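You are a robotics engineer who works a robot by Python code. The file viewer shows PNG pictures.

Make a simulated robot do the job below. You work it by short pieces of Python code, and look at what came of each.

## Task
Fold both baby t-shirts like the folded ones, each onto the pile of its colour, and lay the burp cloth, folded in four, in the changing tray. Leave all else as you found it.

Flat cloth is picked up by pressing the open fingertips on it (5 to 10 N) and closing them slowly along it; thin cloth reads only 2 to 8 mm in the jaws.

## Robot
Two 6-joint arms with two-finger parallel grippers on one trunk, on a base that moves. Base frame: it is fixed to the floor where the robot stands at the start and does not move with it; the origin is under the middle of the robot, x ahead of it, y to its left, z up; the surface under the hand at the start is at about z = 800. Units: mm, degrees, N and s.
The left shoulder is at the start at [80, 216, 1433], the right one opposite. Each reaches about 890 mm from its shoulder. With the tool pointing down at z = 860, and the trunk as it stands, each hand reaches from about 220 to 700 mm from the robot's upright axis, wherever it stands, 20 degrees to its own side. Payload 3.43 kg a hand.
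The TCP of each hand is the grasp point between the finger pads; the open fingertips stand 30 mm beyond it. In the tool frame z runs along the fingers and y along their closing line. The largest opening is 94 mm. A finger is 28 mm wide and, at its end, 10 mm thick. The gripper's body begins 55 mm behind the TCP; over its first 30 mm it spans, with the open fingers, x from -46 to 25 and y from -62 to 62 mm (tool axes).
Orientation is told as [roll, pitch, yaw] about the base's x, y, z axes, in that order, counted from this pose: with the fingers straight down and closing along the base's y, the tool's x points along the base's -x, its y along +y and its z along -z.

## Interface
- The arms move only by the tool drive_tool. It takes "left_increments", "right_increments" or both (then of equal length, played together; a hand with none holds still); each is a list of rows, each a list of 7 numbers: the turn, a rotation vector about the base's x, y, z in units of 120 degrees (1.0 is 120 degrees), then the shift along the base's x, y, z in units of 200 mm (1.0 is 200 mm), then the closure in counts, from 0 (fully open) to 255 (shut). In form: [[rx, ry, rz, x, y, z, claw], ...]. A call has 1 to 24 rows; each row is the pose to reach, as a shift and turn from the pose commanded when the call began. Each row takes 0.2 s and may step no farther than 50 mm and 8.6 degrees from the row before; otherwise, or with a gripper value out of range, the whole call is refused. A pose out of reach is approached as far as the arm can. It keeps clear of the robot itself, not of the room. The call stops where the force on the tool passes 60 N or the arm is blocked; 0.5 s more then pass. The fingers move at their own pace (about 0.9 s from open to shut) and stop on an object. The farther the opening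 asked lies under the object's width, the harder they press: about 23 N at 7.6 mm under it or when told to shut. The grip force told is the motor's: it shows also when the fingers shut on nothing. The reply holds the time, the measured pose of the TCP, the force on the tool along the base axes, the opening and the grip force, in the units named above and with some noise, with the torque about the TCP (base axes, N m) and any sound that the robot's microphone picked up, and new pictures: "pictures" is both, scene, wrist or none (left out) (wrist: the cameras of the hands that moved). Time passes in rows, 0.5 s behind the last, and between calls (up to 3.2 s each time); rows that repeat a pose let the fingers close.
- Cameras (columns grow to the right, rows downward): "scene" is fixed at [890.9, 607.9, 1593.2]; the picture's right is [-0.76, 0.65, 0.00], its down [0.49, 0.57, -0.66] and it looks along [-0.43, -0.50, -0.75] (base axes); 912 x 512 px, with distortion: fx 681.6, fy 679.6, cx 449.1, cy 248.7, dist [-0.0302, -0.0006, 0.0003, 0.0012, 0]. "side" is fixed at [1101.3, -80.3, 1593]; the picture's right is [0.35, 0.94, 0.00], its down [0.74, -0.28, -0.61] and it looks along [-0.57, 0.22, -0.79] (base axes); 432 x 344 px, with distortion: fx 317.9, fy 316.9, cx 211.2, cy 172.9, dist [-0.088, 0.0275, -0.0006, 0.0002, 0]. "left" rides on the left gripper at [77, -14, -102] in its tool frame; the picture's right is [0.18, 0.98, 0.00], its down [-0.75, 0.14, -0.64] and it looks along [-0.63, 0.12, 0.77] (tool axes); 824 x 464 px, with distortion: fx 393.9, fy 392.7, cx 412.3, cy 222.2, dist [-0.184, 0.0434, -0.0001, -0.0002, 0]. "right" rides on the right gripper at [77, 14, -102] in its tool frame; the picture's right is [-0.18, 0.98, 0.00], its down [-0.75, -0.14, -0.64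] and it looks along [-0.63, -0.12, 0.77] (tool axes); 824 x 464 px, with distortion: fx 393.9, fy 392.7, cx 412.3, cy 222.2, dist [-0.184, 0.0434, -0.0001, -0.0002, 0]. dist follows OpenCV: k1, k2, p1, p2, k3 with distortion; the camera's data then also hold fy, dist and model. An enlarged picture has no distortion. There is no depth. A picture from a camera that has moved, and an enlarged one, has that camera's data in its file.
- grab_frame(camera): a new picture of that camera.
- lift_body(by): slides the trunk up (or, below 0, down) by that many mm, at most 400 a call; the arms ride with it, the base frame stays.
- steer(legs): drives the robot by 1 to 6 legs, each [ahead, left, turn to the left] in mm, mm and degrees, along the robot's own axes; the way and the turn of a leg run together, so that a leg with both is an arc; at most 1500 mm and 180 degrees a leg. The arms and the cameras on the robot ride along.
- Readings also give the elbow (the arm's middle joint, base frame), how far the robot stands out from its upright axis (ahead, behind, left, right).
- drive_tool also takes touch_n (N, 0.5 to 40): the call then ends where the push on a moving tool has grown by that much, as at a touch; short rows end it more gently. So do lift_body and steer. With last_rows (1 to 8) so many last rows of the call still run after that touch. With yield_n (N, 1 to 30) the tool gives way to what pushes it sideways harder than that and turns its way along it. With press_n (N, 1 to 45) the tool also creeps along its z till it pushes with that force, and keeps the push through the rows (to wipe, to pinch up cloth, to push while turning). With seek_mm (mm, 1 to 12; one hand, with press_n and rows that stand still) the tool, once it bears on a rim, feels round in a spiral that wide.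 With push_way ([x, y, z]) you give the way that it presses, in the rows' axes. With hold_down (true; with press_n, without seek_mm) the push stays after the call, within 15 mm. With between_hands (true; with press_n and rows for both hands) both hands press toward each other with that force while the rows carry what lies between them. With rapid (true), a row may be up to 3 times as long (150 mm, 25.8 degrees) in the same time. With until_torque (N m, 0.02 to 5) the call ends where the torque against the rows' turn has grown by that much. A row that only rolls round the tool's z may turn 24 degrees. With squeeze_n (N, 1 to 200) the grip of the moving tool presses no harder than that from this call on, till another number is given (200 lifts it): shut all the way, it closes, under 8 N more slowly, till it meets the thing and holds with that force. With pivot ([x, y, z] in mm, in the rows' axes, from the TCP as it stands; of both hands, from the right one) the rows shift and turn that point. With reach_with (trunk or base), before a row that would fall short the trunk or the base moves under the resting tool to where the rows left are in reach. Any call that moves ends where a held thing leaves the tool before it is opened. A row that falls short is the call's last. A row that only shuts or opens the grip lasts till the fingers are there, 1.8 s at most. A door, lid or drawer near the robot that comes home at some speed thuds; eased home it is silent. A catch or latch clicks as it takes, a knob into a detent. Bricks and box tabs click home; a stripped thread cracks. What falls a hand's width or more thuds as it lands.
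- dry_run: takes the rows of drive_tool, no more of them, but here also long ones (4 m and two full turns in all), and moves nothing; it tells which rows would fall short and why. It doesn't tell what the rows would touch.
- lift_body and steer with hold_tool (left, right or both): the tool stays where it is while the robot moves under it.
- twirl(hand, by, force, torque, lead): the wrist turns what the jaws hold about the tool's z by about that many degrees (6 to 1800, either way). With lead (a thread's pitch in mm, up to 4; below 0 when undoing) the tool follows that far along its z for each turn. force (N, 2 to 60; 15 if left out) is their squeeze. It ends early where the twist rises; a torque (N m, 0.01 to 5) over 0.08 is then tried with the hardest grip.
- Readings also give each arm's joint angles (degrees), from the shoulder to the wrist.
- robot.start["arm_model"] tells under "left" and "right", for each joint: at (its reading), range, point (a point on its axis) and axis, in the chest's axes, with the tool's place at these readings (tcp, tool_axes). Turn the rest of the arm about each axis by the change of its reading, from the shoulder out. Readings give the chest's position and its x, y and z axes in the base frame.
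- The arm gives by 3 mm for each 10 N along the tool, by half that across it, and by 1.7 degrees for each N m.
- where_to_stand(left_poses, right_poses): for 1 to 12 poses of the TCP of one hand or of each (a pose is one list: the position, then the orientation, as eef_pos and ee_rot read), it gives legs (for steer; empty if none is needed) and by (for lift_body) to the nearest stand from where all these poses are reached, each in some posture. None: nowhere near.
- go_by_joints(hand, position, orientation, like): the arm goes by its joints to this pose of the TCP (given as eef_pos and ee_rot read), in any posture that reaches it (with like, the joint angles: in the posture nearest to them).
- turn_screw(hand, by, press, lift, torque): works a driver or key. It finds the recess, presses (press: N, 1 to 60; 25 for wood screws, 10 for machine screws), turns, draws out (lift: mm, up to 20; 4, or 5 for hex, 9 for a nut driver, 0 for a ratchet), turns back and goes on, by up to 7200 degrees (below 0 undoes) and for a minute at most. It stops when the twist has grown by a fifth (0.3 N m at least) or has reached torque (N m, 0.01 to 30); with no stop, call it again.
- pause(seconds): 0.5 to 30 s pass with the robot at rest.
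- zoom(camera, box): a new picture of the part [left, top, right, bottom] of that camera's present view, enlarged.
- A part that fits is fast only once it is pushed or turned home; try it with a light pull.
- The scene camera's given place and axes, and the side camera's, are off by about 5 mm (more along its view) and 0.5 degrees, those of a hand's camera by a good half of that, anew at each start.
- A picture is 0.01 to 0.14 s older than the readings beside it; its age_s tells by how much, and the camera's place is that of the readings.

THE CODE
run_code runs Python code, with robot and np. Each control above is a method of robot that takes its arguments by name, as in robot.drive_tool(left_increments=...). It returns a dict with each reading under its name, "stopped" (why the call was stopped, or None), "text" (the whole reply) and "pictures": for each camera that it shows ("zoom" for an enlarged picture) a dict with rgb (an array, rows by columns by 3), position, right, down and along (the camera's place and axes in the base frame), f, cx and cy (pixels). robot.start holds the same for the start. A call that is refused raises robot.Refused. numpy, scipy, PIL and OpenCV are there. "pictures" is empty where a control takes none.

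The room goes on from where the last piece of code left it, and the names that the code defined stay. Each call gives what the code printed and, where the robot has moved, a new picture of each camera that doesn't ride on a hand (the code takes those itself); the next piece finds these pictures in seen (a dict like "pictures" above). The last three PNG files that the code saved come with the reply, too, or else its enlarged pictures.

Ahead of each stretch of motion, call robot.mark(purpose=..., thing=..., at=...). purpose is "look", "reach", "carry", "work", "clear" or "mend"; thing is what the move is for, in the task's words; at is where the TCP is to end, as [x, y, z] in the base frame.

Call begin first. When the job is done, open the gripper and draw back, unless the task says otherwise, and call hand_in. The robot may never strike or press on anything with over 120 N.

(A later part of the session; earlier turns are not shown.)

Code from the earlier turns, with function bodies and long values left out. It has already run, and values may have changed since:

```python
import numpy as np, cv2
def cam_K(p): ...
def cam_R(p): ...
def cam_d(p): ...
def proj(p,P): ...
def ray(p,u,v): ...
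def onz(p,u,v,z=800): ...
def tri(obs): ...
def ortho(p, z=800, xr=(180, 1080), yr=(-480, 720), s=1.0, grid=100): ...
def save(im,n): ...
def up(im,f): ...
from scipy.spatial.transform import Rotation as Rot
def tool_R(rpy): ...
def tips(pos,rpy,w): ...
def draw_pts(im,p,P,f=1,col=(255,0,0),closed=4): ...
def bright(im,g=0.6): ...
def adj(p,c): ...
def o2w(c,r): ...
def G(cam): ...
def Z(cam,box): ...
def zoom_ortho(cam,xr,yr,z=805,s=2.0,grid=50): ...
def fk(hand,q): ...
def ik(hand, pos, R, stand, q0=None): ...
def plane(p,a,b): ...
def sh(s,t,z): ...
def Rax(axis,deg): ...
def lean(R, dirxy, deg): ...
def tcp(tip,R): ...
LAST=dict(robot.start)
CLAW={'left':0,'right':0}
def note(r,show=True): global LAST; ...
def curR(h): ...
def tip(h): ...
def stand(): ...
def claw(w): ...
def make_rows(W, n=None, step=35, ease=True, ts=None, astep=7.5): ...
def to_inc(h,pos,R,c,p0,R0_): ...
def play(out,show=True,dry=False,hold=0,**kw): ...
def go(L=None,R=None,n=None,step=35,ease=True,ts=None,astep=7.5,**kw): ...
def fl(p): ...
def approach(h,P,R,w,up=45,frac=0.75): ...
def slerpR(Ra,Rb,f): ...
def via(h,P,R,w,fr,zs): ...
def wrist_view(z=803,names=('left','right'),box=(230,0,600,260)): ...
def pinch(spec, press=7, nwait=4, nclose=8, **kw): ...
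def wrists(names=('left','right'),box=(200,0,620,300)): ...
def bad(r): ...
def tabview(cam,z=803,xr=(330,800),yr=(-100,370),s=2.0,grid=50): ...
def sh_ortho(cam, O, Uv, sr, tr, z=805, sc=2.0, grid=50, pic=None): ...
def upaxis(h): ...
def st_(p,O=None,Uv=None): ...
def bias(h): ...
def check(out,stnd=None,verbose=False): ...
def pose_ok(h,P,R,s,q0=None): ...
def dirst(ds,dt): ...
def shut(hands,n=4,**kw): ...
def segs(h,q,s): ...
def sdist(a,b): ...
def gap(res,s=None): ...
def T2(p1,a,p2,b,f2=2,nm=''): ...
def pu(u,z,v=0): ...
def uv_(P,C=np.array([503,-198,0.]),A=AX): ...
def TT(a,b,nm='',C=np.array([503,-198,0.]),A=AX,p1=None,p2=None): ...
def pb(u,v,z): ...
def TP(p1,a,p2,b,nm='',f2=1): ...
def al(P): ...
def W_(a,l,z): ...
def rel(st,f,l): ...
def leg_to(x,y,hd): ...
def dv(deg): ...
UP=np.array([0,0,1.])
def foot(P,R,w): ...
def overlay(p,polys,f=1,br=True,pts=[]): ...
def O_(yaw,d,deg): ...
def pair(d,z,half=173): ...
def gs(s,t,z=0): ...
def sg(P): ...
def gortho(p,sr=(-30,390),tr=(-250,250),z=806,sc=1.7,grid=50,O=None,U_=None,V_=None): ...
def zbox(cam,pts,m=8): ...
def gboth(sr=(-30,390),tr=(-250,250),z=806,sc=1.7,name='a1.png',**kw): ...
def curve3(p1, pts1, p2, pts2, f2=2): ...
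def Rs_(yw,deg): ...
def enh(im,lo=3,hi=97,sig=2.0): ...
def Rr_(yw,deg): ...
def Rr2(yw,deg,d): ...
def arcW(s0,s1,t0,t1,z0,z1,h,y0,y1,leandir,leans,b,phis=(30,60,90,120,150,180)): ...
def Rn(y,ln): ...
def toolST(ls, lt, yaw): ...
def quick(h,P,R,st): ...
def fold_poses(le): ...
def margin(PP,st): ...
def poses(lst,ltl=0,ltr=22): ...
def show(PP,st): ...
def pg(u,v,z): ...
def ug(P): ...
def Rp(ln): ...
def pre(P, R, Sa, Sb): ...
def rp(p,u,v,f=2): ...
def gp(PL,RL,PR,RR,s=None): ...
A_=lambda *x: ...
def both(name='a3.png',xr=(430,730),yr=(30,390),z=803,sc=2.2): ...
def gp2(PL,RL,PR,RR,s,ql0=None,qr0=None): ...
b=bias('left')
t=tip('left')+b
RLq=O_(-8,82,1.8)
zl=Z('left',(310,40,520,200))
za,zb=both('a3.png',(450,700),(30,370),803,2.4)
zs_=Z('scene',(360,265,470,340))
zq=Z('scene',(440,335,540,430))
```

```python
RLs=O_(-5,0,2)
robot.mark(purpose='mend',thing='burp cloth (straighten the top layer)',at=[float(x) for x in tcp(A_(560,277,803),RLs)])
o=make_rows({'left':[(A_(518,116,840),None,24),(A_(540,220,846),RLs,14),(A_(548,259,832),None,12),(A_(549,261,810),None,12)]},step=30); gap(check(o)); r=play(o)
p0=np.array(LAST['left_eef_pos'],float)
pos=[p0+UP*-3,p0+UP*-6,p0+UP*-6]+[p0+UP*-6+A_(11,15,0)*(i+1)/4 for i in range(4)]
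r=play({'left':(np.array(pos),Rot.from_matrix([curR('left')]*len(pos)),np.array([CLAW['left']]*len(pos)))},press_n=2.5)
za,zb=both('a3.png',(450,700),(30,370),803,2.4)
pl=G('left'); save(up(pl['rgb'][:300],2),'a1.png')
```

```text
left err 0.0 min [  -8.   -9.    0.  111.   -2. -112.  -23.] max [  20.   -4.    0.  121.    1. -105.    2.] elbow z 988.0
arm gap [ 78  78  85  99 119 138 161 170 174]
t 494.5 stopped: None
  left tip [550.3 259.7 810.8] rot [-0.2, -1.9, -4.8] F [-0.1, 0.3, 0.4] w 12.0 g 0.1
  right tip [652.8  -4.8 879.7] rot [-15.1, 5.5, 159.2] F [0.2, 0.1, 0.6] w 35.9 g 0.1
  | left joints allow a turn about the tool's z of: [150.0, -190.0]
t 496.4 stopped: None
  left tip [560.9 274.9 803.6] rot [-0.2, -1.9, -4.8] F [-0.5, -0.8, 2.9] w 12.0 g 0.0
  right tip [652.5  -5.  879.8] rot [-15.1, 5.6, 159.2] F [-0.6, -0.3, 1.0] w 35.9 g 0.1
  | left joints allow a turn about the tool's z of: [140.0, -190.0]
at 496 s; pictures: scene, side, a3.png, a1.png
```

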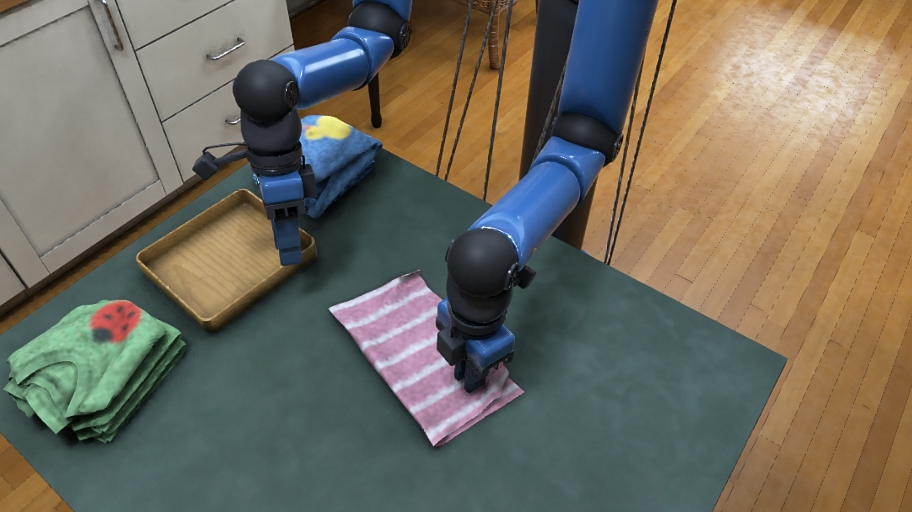

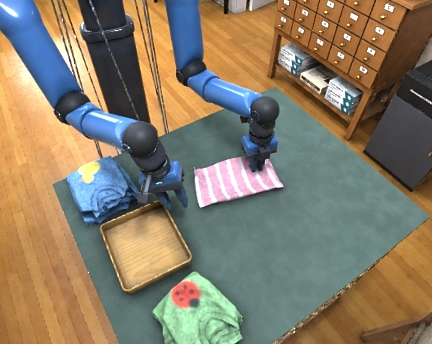

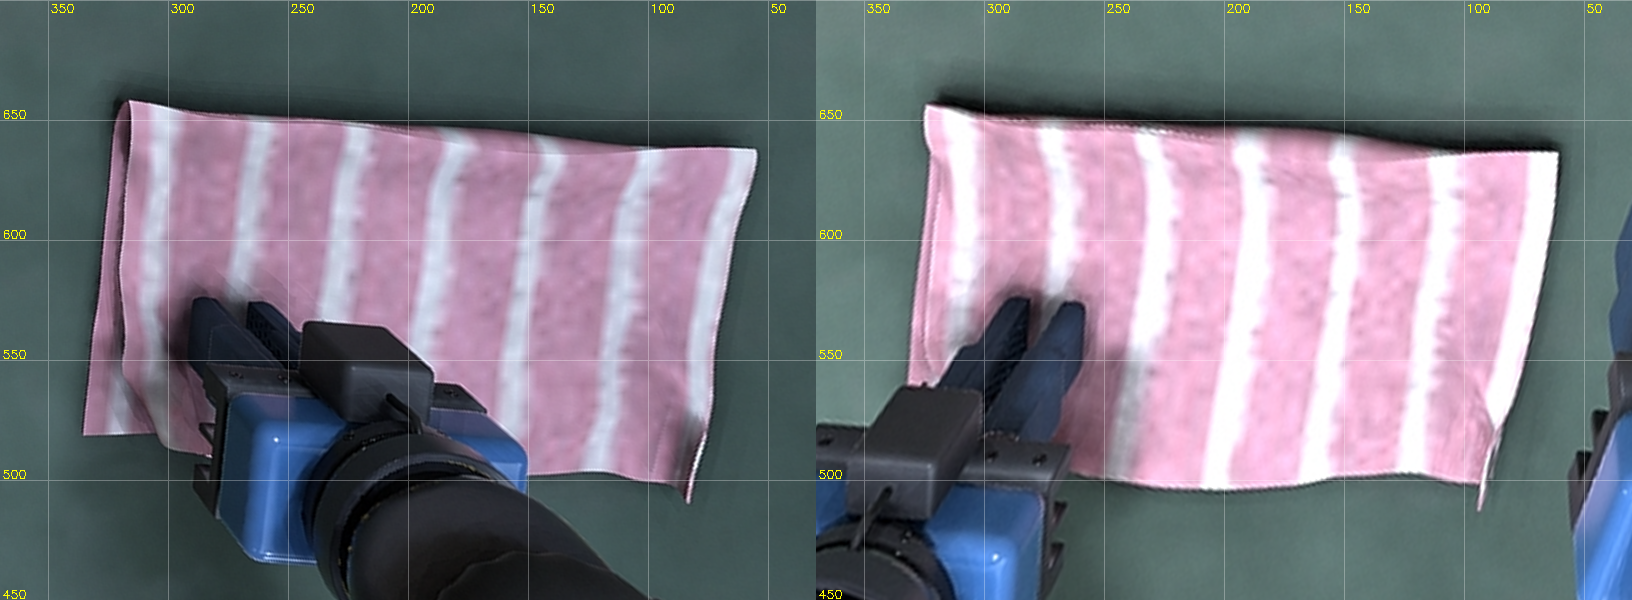

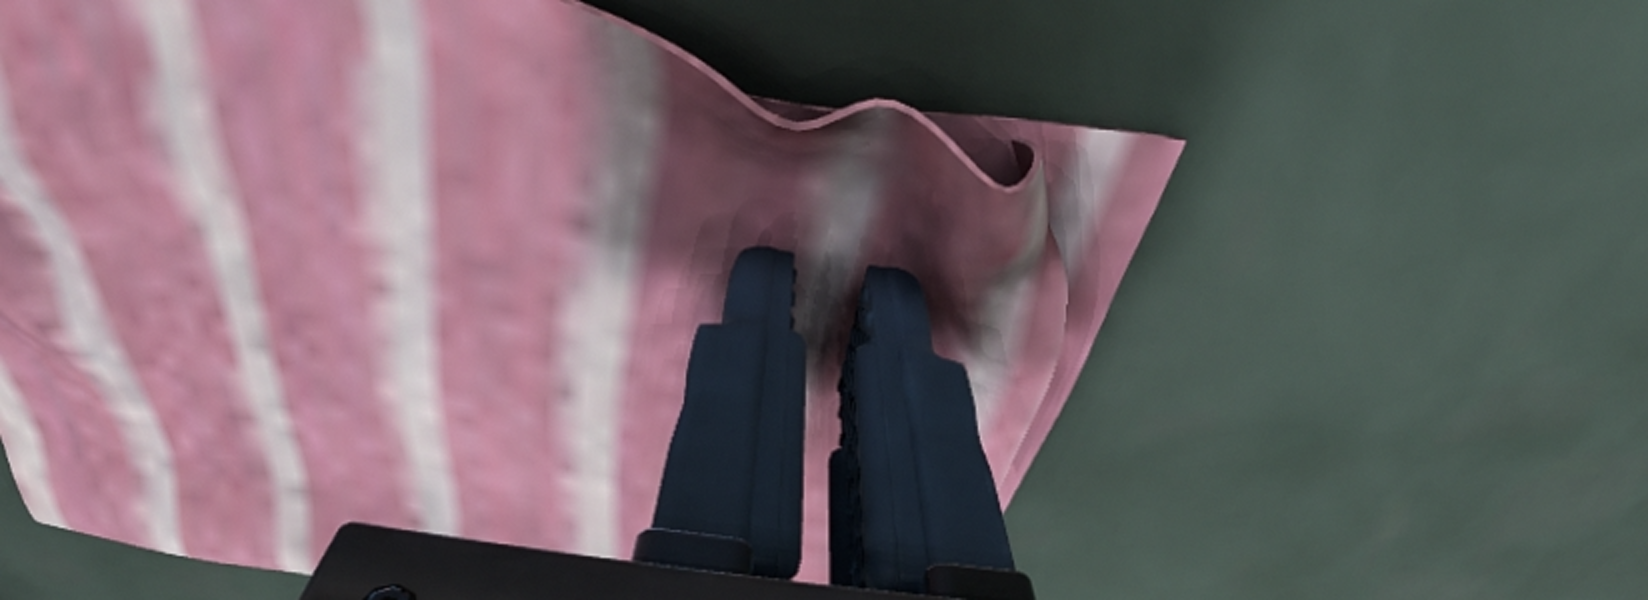

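```python
S1=stand(); S9=(S1[0],S1[1],9.5,S1[3])
PM=A_(635,190.5,0); RM=O_(175.8,-4.2,4)
PLw=A_(515,210,850); RLw=O_(-4,-4,22)
print(gp2(PLw,RLw,PM+UP*803,RM,S9), quick('right',PM+UP*803,RM,S9))
print(gp2(A_(548,199,808),O_(-4,-4,22),A_(622,191,865),O_(175.8,60,8),S9))
robot.mark(purpose='reach',thing='burp cloth (middle of the closed side, for the second fold)',at=[float(x) for x in tcp(PM+UP*803,RM)])
b=bias('left')
o=make_rows({'left':[(tip('left')+b+UP*28,None,None),(PLw,RLw,50)]},step=25); gap(check(o)); r=play(o)
if not bad(r):
    r=note(robot.steer(legs=[[0,0,9.5-stand()[2]]],hold_tool='left')); print(stand())
if not bad(r):
    o=make_rows({'right':[(PM+UP*862+A_(0,-25,0),slerpR(curR('right'),RM,0.8),44),(PM+UP*832,RM,44)]},step=25); gap(check(o)); rd=play(o,dry=True)
    if 'short' not in rd['text']:
        r=play(o)
        zr=Z('right',(270,20,560,200)); save(overlay(zr,foot(PM+UP*804,RM,44),f=2,br=False),'a1.png')
        za,zb=both('a3.png',(450,700),(30,370),803,2.4)
```

```text
(array([ -0., -16.,   0., 126.,   5., -88., -13.]), 0.0, array([ -41.,   39.,    0.,   47.,   -3.,  -84., -125.]), 0.0, 58, (np.int64(2), np.int64(1))) (np.float64(40.922216926842964), np.float64(654.1051962362252), np.float64(76.98545410352985), np.float64(45.20545863548029))
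(array([ -3., -12.,   0., 115.,   4., -81., -10.]), 0.0, array([ -40.,   32.,    0.,   70.,    1.,  -94., -126.]), 0.0, 41, (np.int64(2), np.int64(3)))
left err 0.0 min [  18.  -23.    0.  109.    1. -108.  -24.] max [ 23.  -1.   0. 131.   7. -87. -18.] elbow z 989.0
arm gap [181 178 176 171 168 168]
t 498.0 stopped: None
  left tip [515.1 210.7 848.9] rot [0.4, -22.2, -4.2] F [-0.1, 0.0, 0.1] w 50.1 g 0.0
  right tip [652.9  -4.7 879.6] rot [-15.1, 5.5, 159.2] F [-0.1, 0.2, -1.0] w 35.9 g 0.0
  | left joints allow a turn about the tool's z of: [150.0, -190.0]
t 500.2 stopped: None
  left tip [514.5 208.7 848.4] rot [0.0, -22.1, -4.0] F [-0.1, 0.3, 0.7] w 50.1 g 0.1
  right tip [631.4 102.3 879.8] rot [-15.2, 5.6, 171.5] F [0.0, -0.3, 0.3] w 35.9 g 0.0
(136.5, -49.8, 9.6, 1353.4)
right err 0.0 min [ -41.   20.    0.   53.   -3.  -98. -130.] max [ -32.   39.    0.   91.    5.  -89. -126.] elbow z 1027.0
arm gap [89 83 81 77 72 67]
dry 6 rows: every row is in reach
t 502.0 stopped: None
  left tip [514.4 208.4 848.3] rot [0.0, -22.1, -4.0] F [-0.1, -0.1, -0.2] w 50.1 g 0.0
  right tip [633.9 191.3 829.9] rot [0.1, 4.0, 175.8] F [-0.5, -0.4, 0.7] w 43.8 g 0.1
  | right joints allow a turn about the tool's z of: [290.0, -40.0]
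at 502 s; pictures: scene, side, a1.png, a3.png
```

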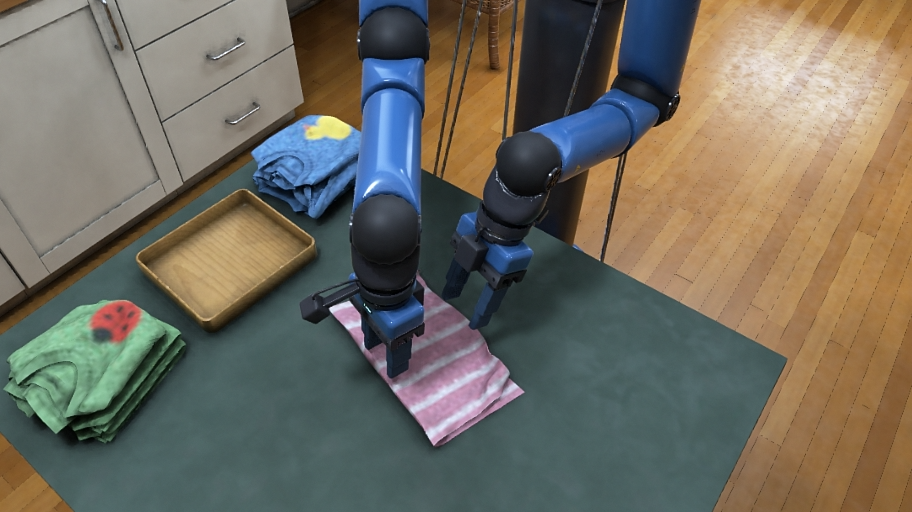

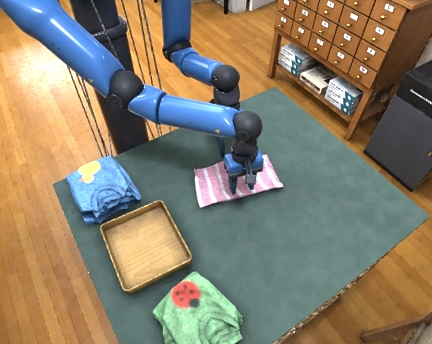

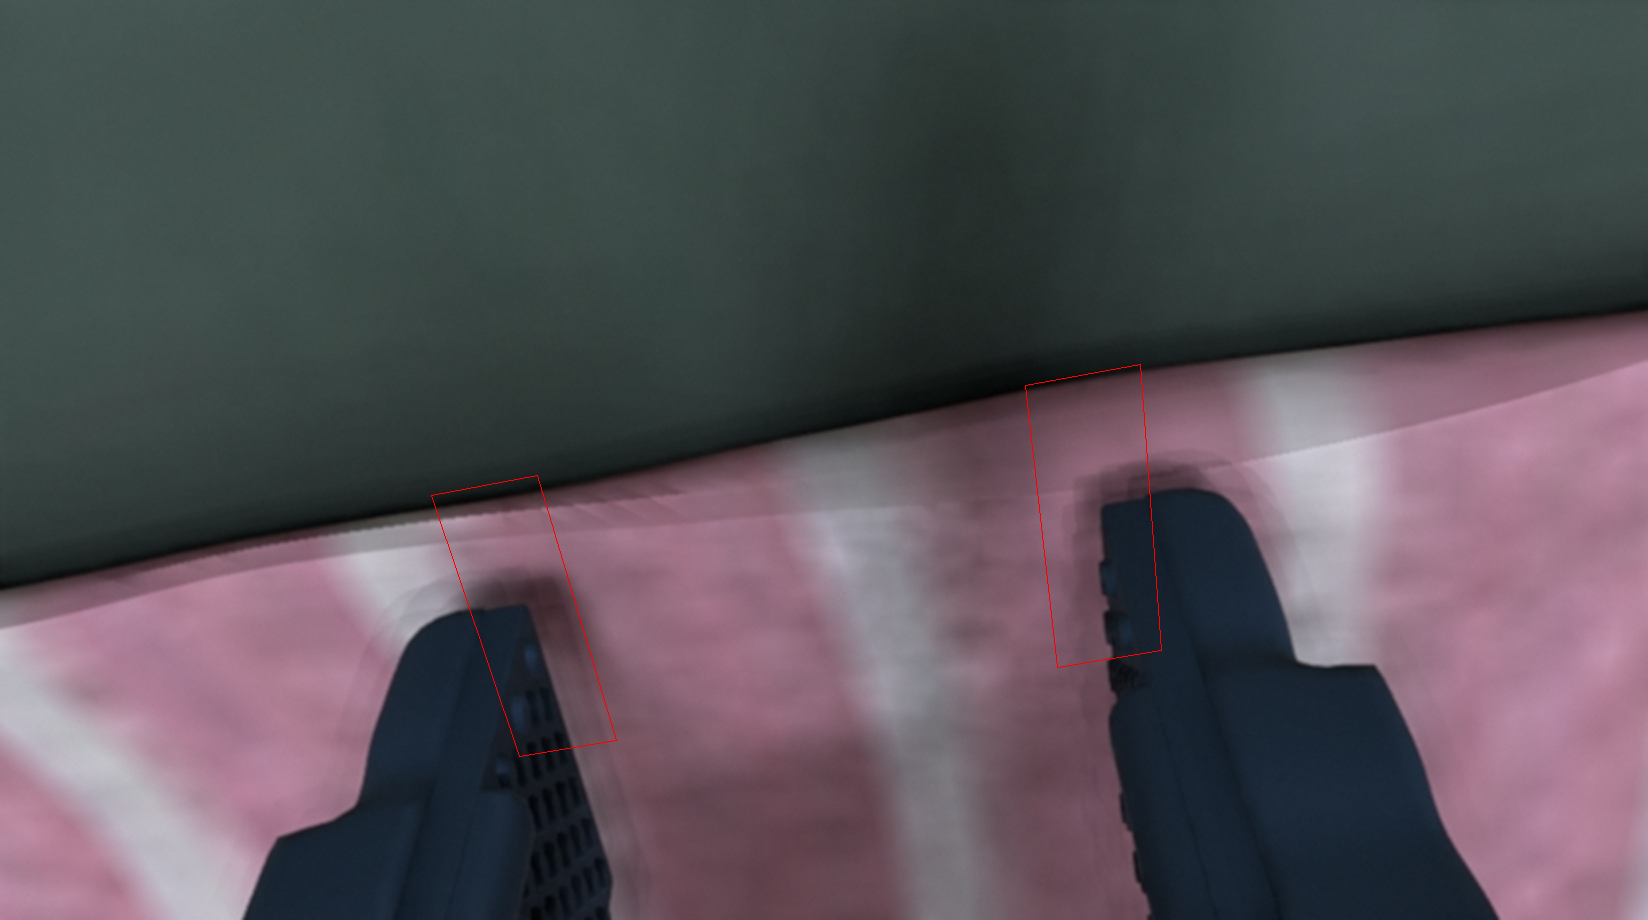

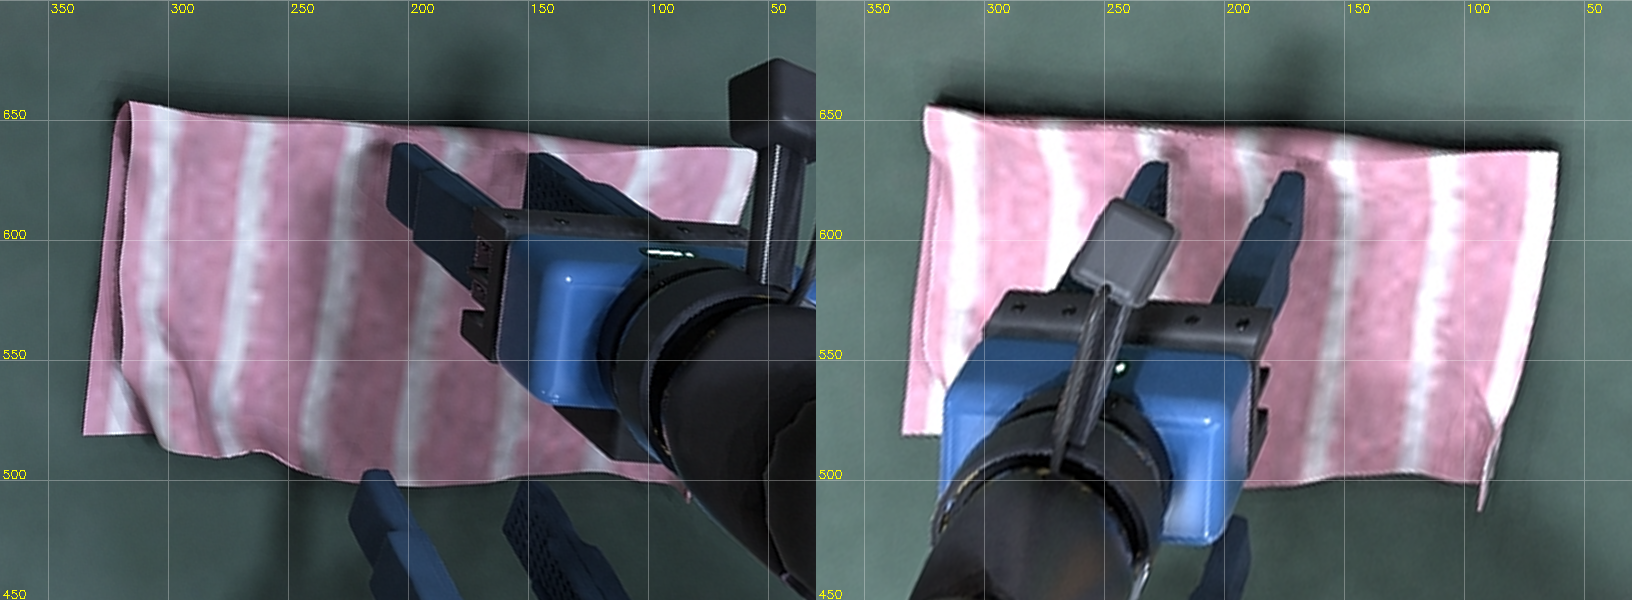

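```python
RM=O_(175.8,-4.2,2.5)
r=go(R=[(A_(638,190.5,811),RM,None)],n=3)
r=pinch({'right':(UP*-6,A_(0,0,0))},press=6,nwait=4,nclose=9)
zr=Z('right',(270,20,560,200)); save(up(zr['rgb'],2),'a1.png')
pl=G('left'); save(up(pl['rgb'][:300],2),'a2.png')
zb=Z('side',(185,145,290,215)); save(up(zb['rgb'],3),'a3.png')
```

```text
t 502.9 stopped: None
  left tip [514.5 208.5 848.3] rot [0.0, -22.1, -4.0] F [0.3, -1.1, 0.1] w 50.1 g 0.0
  right tip [638.2 189.1 813. ] rot [-0.1, 2.8, 175.8] F [0.3, -1.0, 0.0] w 44.0 g 0.0
  | right joints allow a turn about the tool's z of: [290.0, -40.0]
t 508.0 stopped: None
  left tip [514.1 208.4 848.5] rot [0.0, -22.1, -4.0] F [0.2, 0.3, -0.1] w 50.1 g 0.2
  right tip [638.7 190.7 802.4] rot [-0.3, 2.5, 175.4] F [0.5, 0.5, 3.0] w 2.8 g 23.0
  | right joints allow a turn about the tool's z of: [290.0, -40.0]
at 508 s; pictures: scene, side, a1.png, a2.png, a3.png
```

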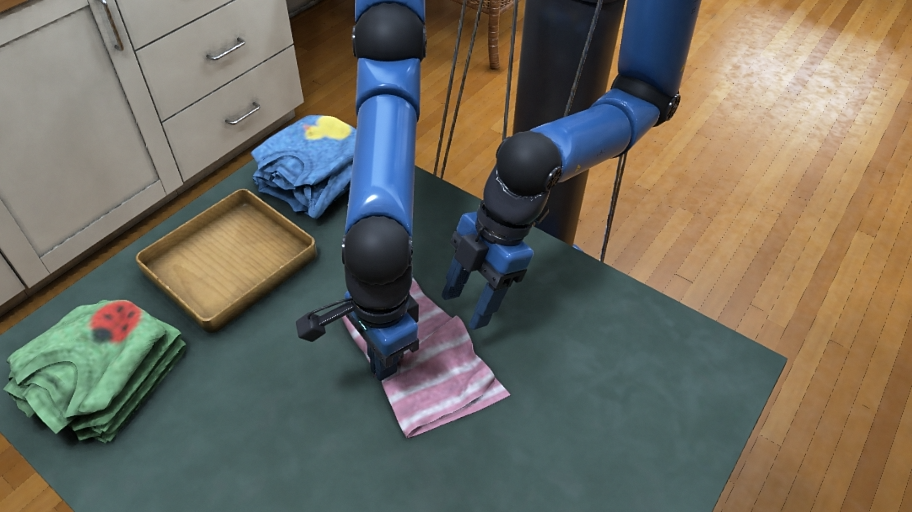

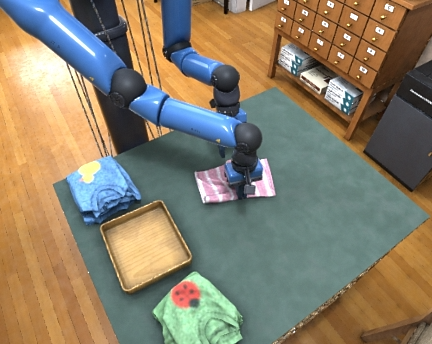

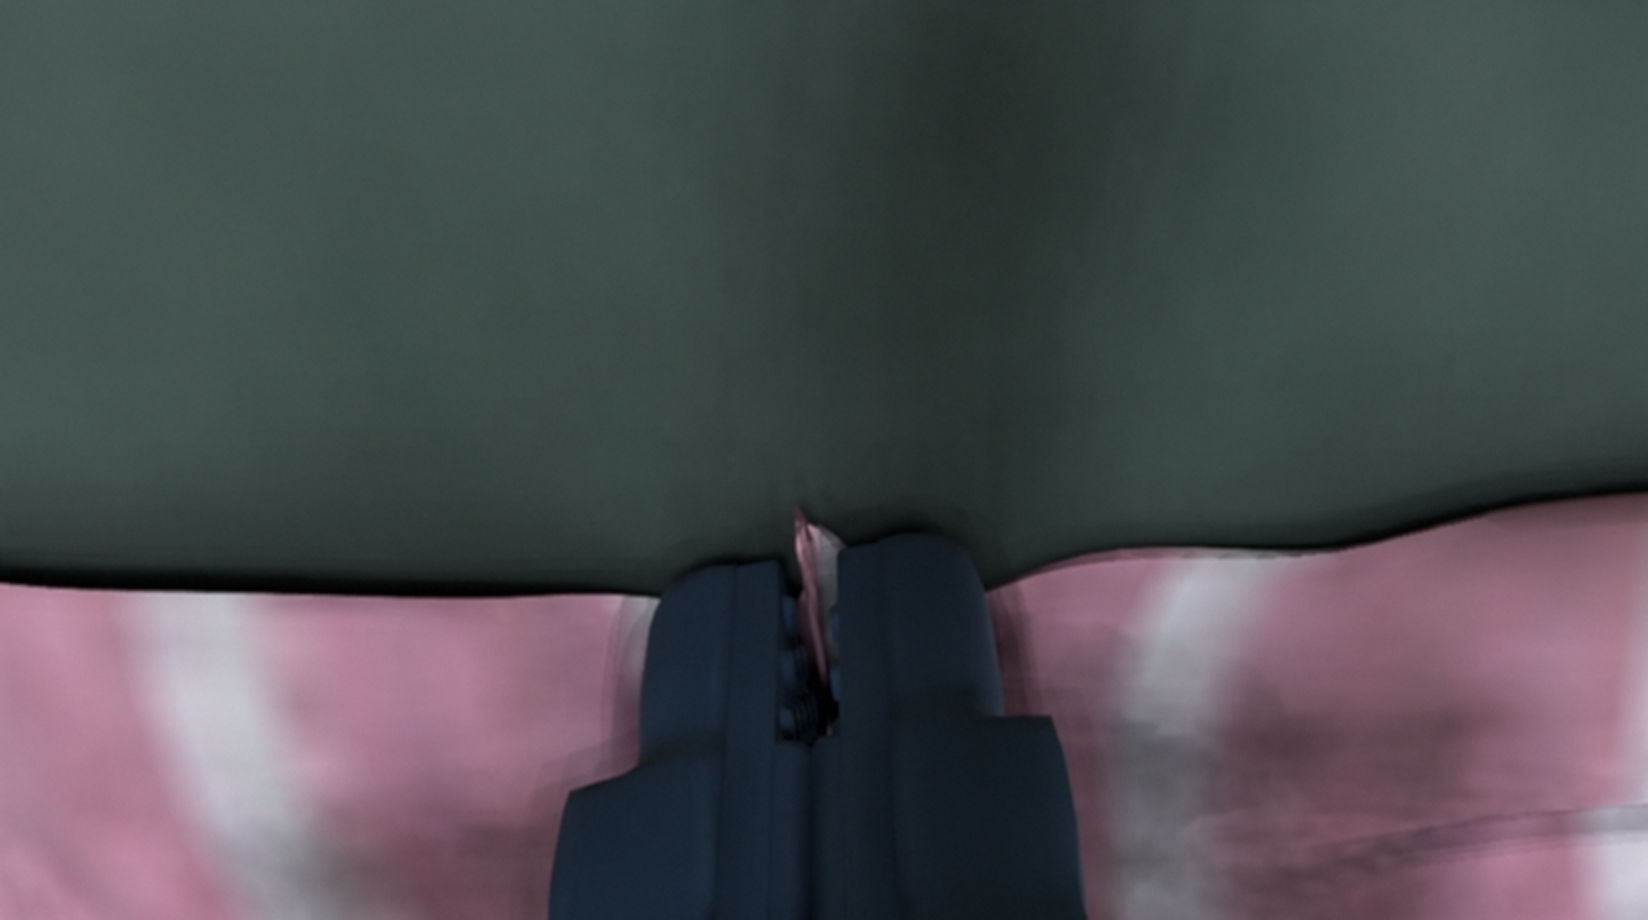

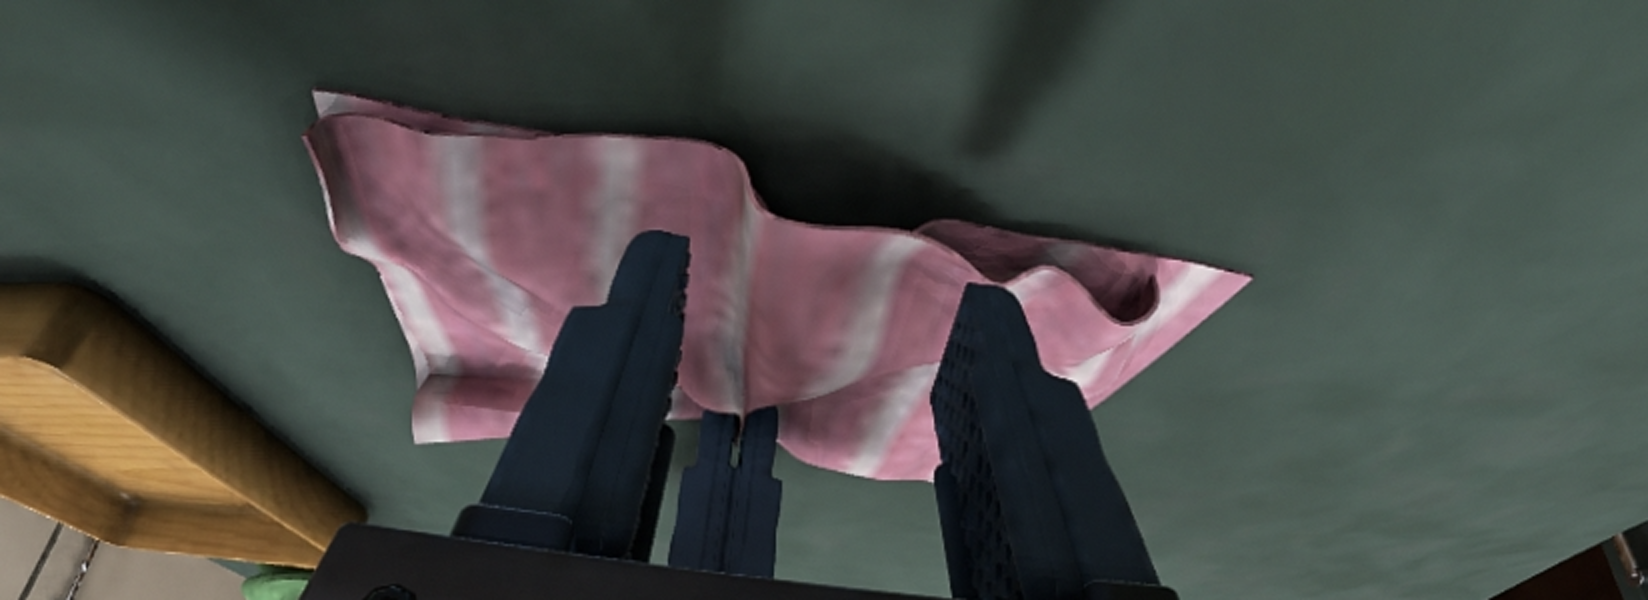

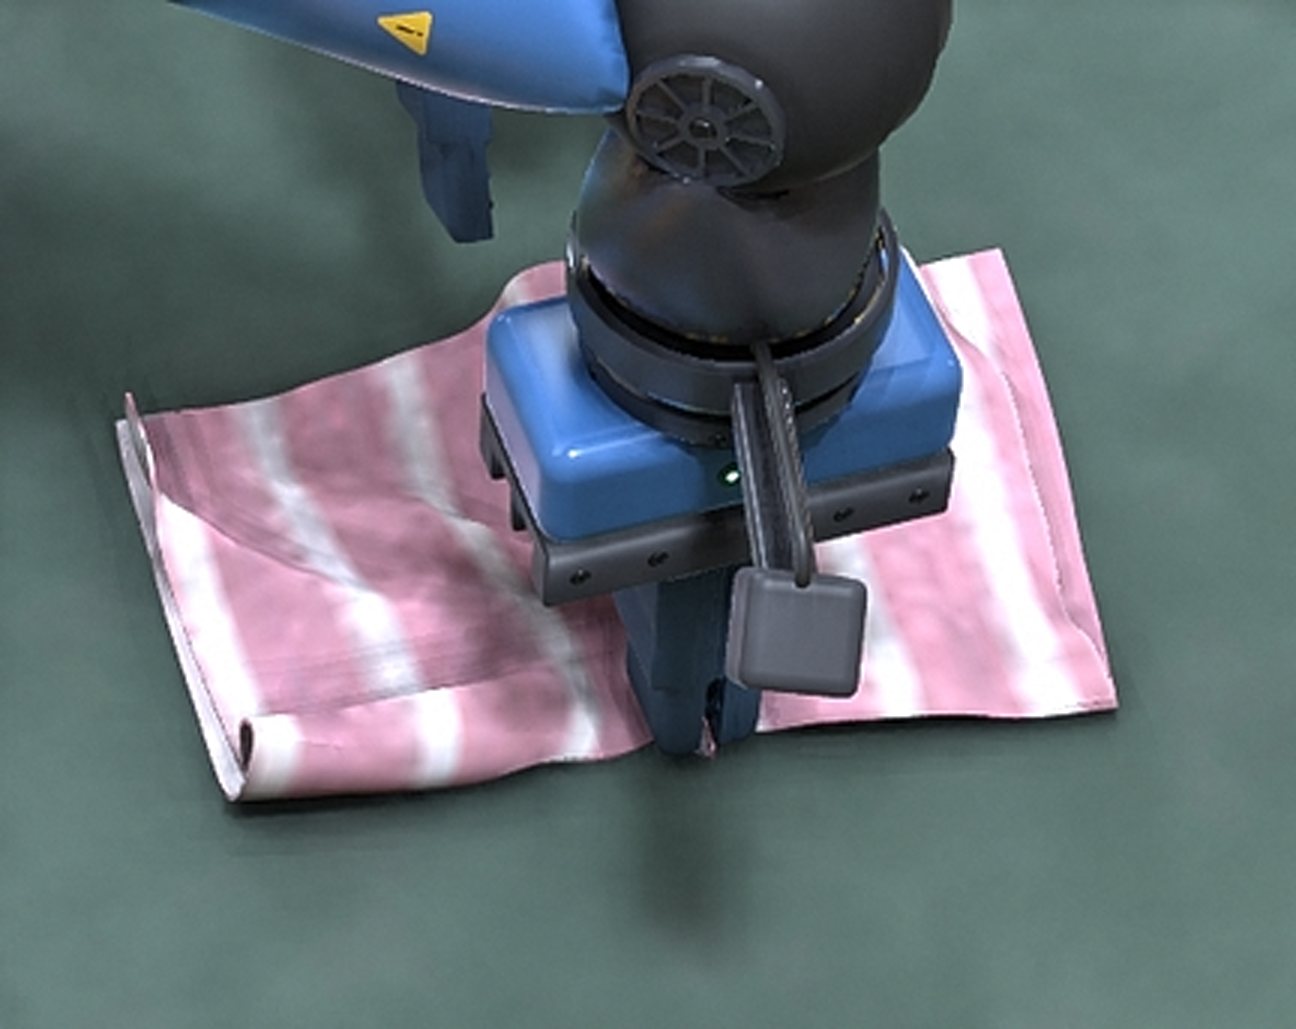

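```python
robot.mark(purpose='work',thing='burp cloth (second fold: raise the middle)',at=[float(x) for x in tcp(A_(638,190.5,842),RM)])
r=go(R=[(A_(638,190.5,842),RM,None)],n=5)
zl=Z('left',(140,20,650,250)); save(up(bright(zl['rgb']),2)[::-1,::-1].copy(),'a1.png')
zs_=Z('scene',(380,270,520,420)); save(zs_['rgb'],'a2.png')
zb=Z('side',(185,145,290,215)); save(up(zb['rgb'],3),'a3.png')
```

```text
t 509.4 stopped: None
  left tip [514.4 208.5 848.4] rot [0.0, -22.1, -4.0] F [-0.3, 0.2, 0.2] w 50.1 g 0.0
  right tip [638.1 187.3 837.9] rot [0.2, 2.3, 175.9] F [0.1, -0.1, -0.6] w 2.8 g 23.6
  | right joints allow a turn about the tool's z of: [290.0, -40.0]
at 509 s; pictures: scene, side, a1.png, a2.png, a3.png
```

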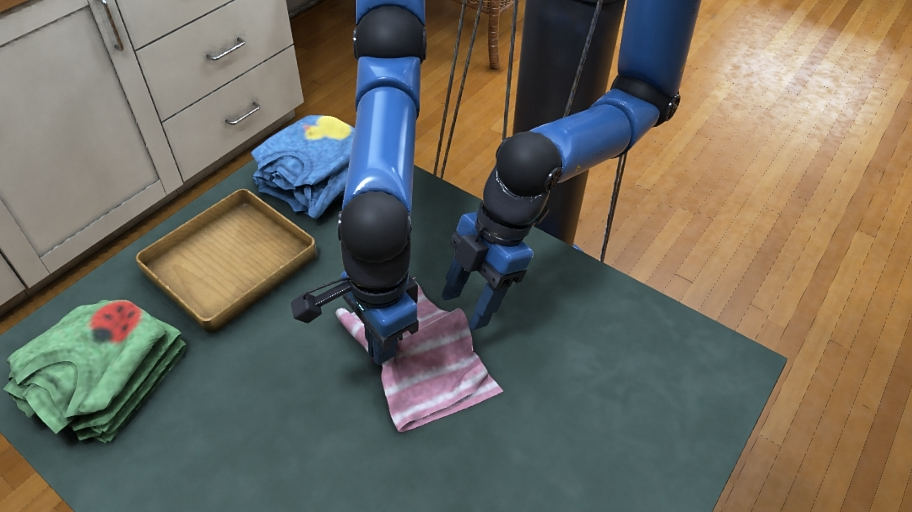

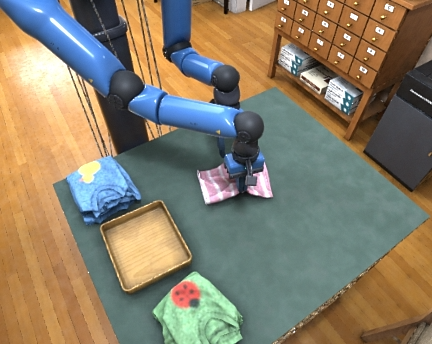

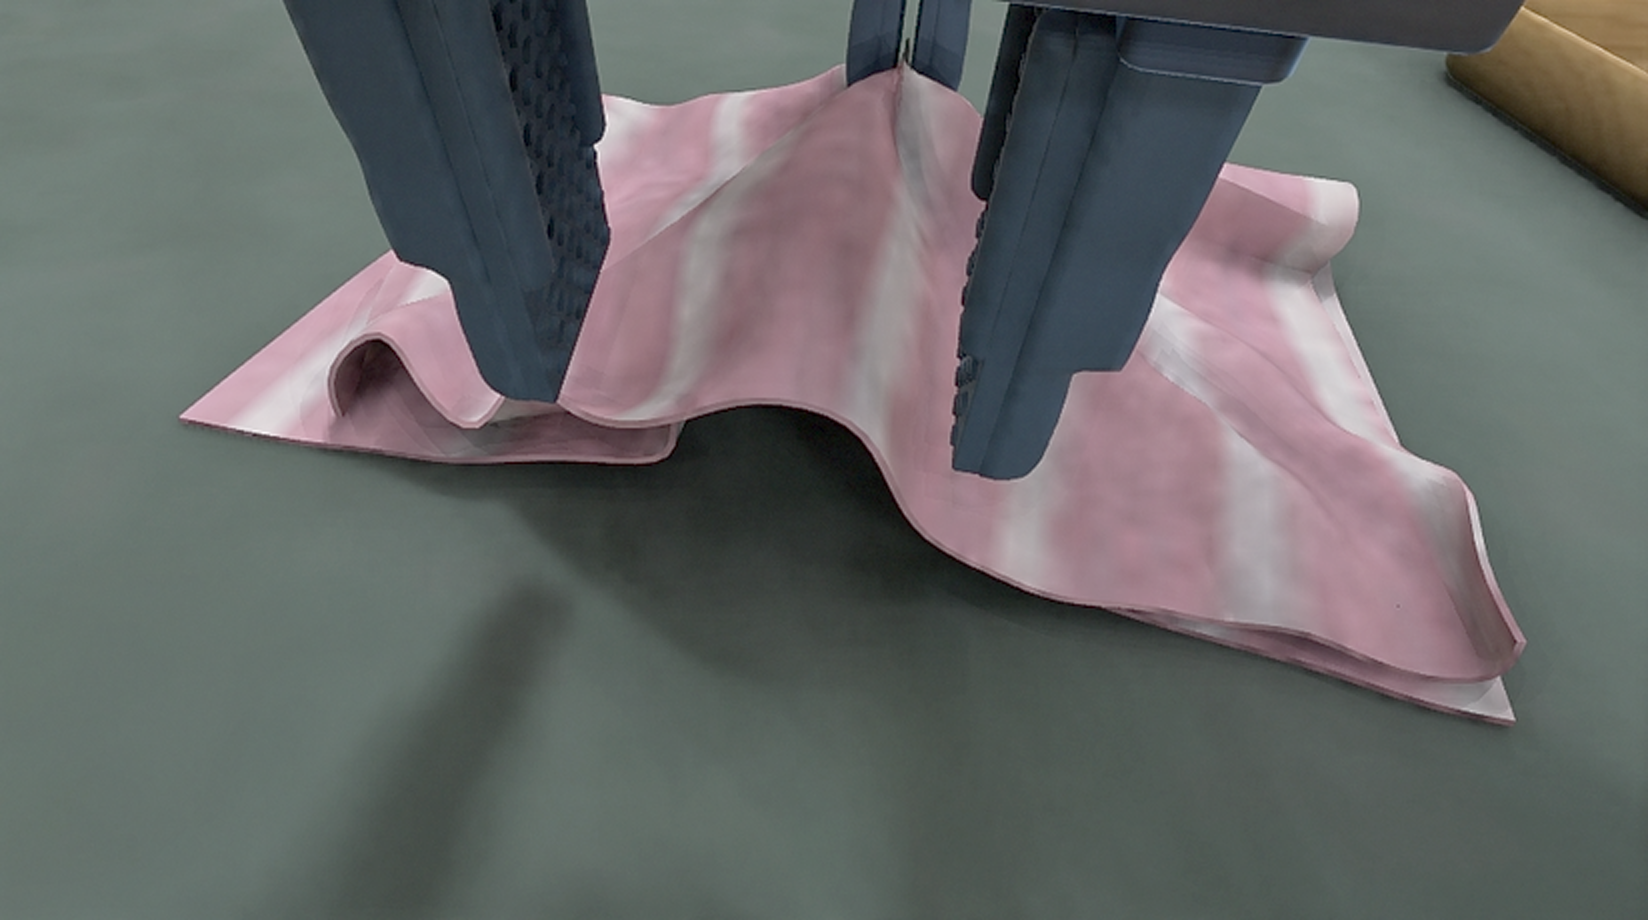

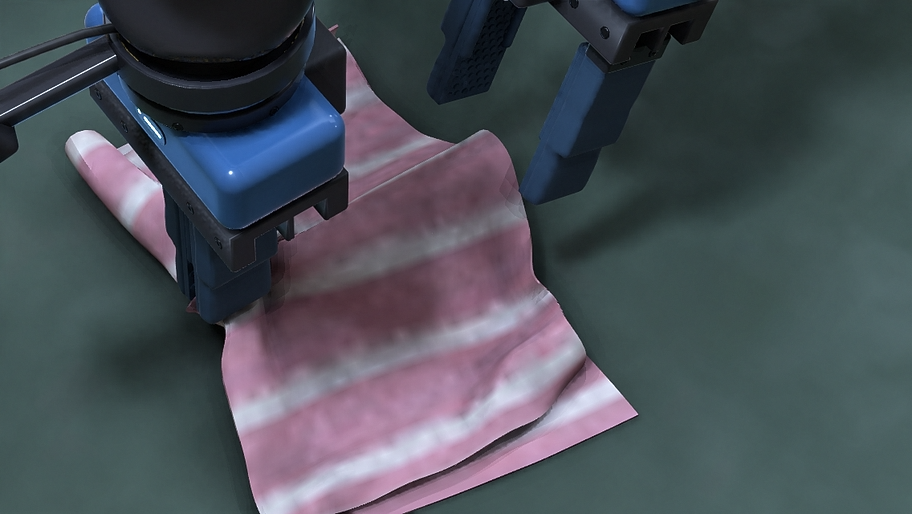

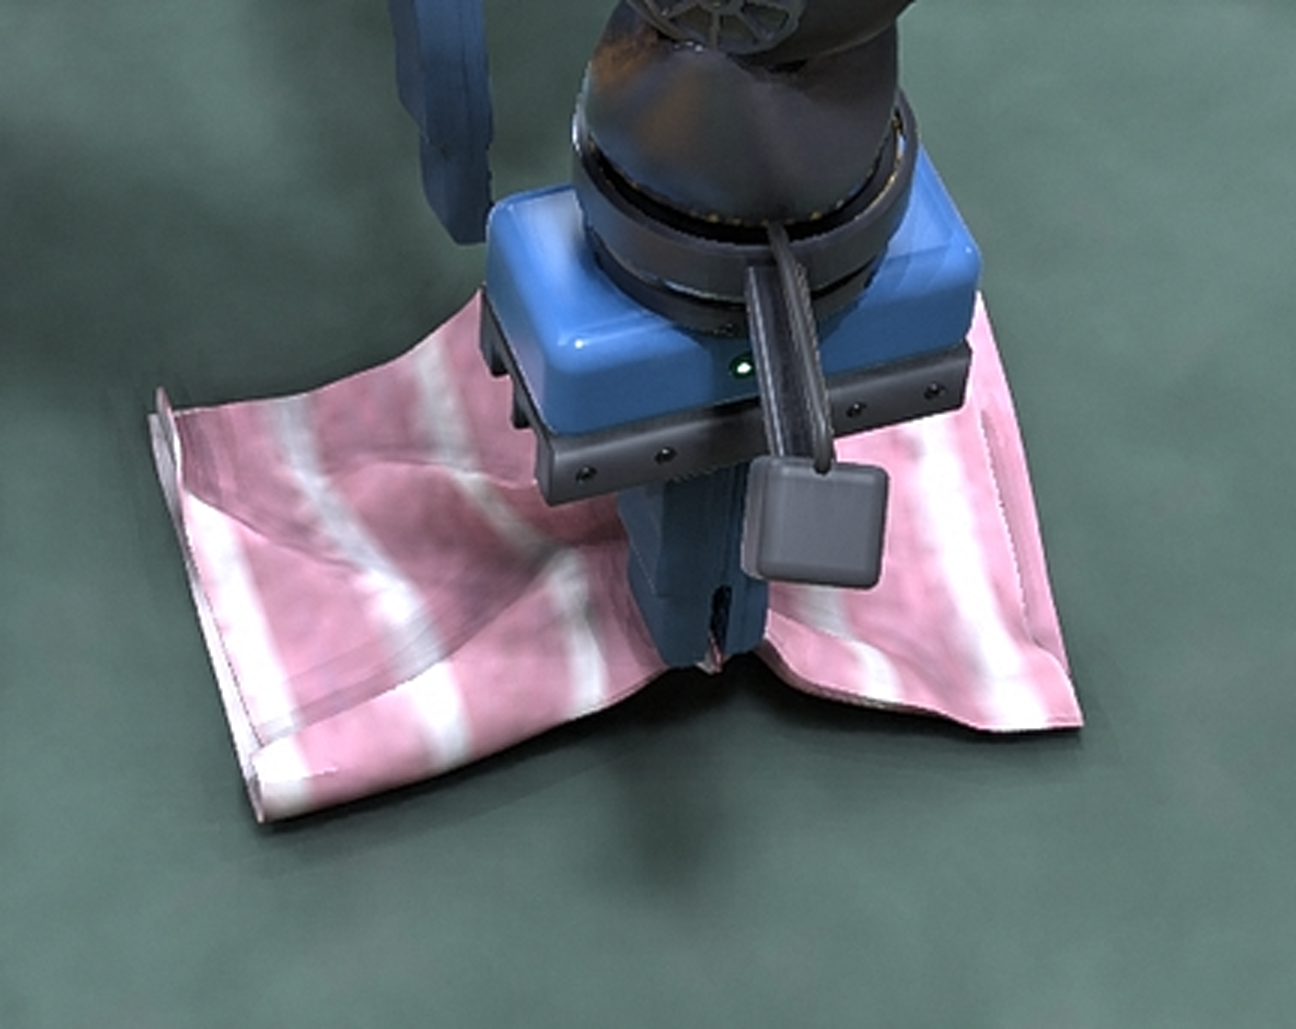

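```python
pts_l=[(560,403),(640,424),(700,412),(760,405),(820,413),(860,435),(885,470),(910,520),(960,560),(1025,590)]
cv=curve3(zl,[rp(zl,*p) for p in pts_l],zs_,[(535,278),(530,240),(524,205),(513,165),(502,142),(487,130),(470,135),(455,144),(435,139),(410,127),(375,95)],f2=1); print(cv.round())
print('bottom kink',onz(zl,*rp(zl,668,460),803).round(),'C1',onz(zl,*rp(zl,181,420),802).round(),'C4',onz(zl,*rp(zl,1514,722),802).round())
TP(zl,rp(zl,645,422),zs_,(522,203),'s3'); TP(zl,rp(zl,868,440),zs_,(448,142),'s4')
```

```text
[[527. 241. 825.]
 [519. 226. 830.]
 [515. 217. 837.]
 [513. 208. 841.]
 [513. 200. 841.]
 [514. 194. 836.]
 [515. 190. 831.]
 [513. 185. 823.]
 [516. 176. 813.]
 [517. 165. 808.]]
bottom kink [540. 225. 803.] C1 [536. 312. 802.] C4 [509.  94. 802.]
s3 [520. 227. 829.] err 0.9
s4 [523. 189. 830.] err 2.9
at 509 s; pictures: none, as the robot has not moved
```

```python
RLt=O_(-6,-6,22); PT=A_(540,201,821)
o=make_rows({'left':[(A_(526,202,846),RLt,44),(PT,RLt,44)]},step=12); gap(check(o))
robot.mark(purpose='reach',thing='burp cloth (middle of the open side)',at=[float(x) for x in tcp(PT,RLt)])
r=play(o)
zl=Z('left',(250,30,580,230)); save(up(bright(zl['rgb']),2)[::-1,::-1].copy(),'a1.png')
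if not bad(r):
    r=play(make_rows({'left':[(PT+A_(0,-2,0),RLt,0)]},n=6,ease=False),hold=2)
    zl=Z('left',(250,30,580,230)); save(up(bright(zl['rgb']),2)[::-1,::-1].copy(),'a2.png')
```

```text
left err 0.0 min [ -2. -15.   0. 118.   5. -88. -13.] max [ -1. -12.   0. 125.   5. -84. -12.] elbow z 990.0
arm gap [67 61 57 54 54 54]
t 511.1 stopped: None
  left tip [541.5 200.9 821.1] rot [0.0, -22.1, -6.1] F [-0.5, -0.2, -0.6] w 44.4 g 0.1
  right tip [638.  187.2 837.6] rot [0.2, 2.2, 175.9] F [-0.3, 0.4, -0.4] w 2.8 g 22.9
  | left joints allow a turn about the tool's z of: [150.0, -180.0]
t 514.6 stopped: None
  left tip [538.3 200.5 821.9] rot [-0.1, -22.1, -5.6] F [-0.3, 0.2, 0.9] w 7.5 g 20.3
  right tip [637.9 187.3 837.6] rot [0.2, 2.2, 175.9] F [-1.3, -0.4, -1.4] w 2.8 g 22.7
  | left joints allow a turn about the tool's z of: [160.0, -180.0]
at 515 s; pictures: scene, side, a1.png, a2.png
```

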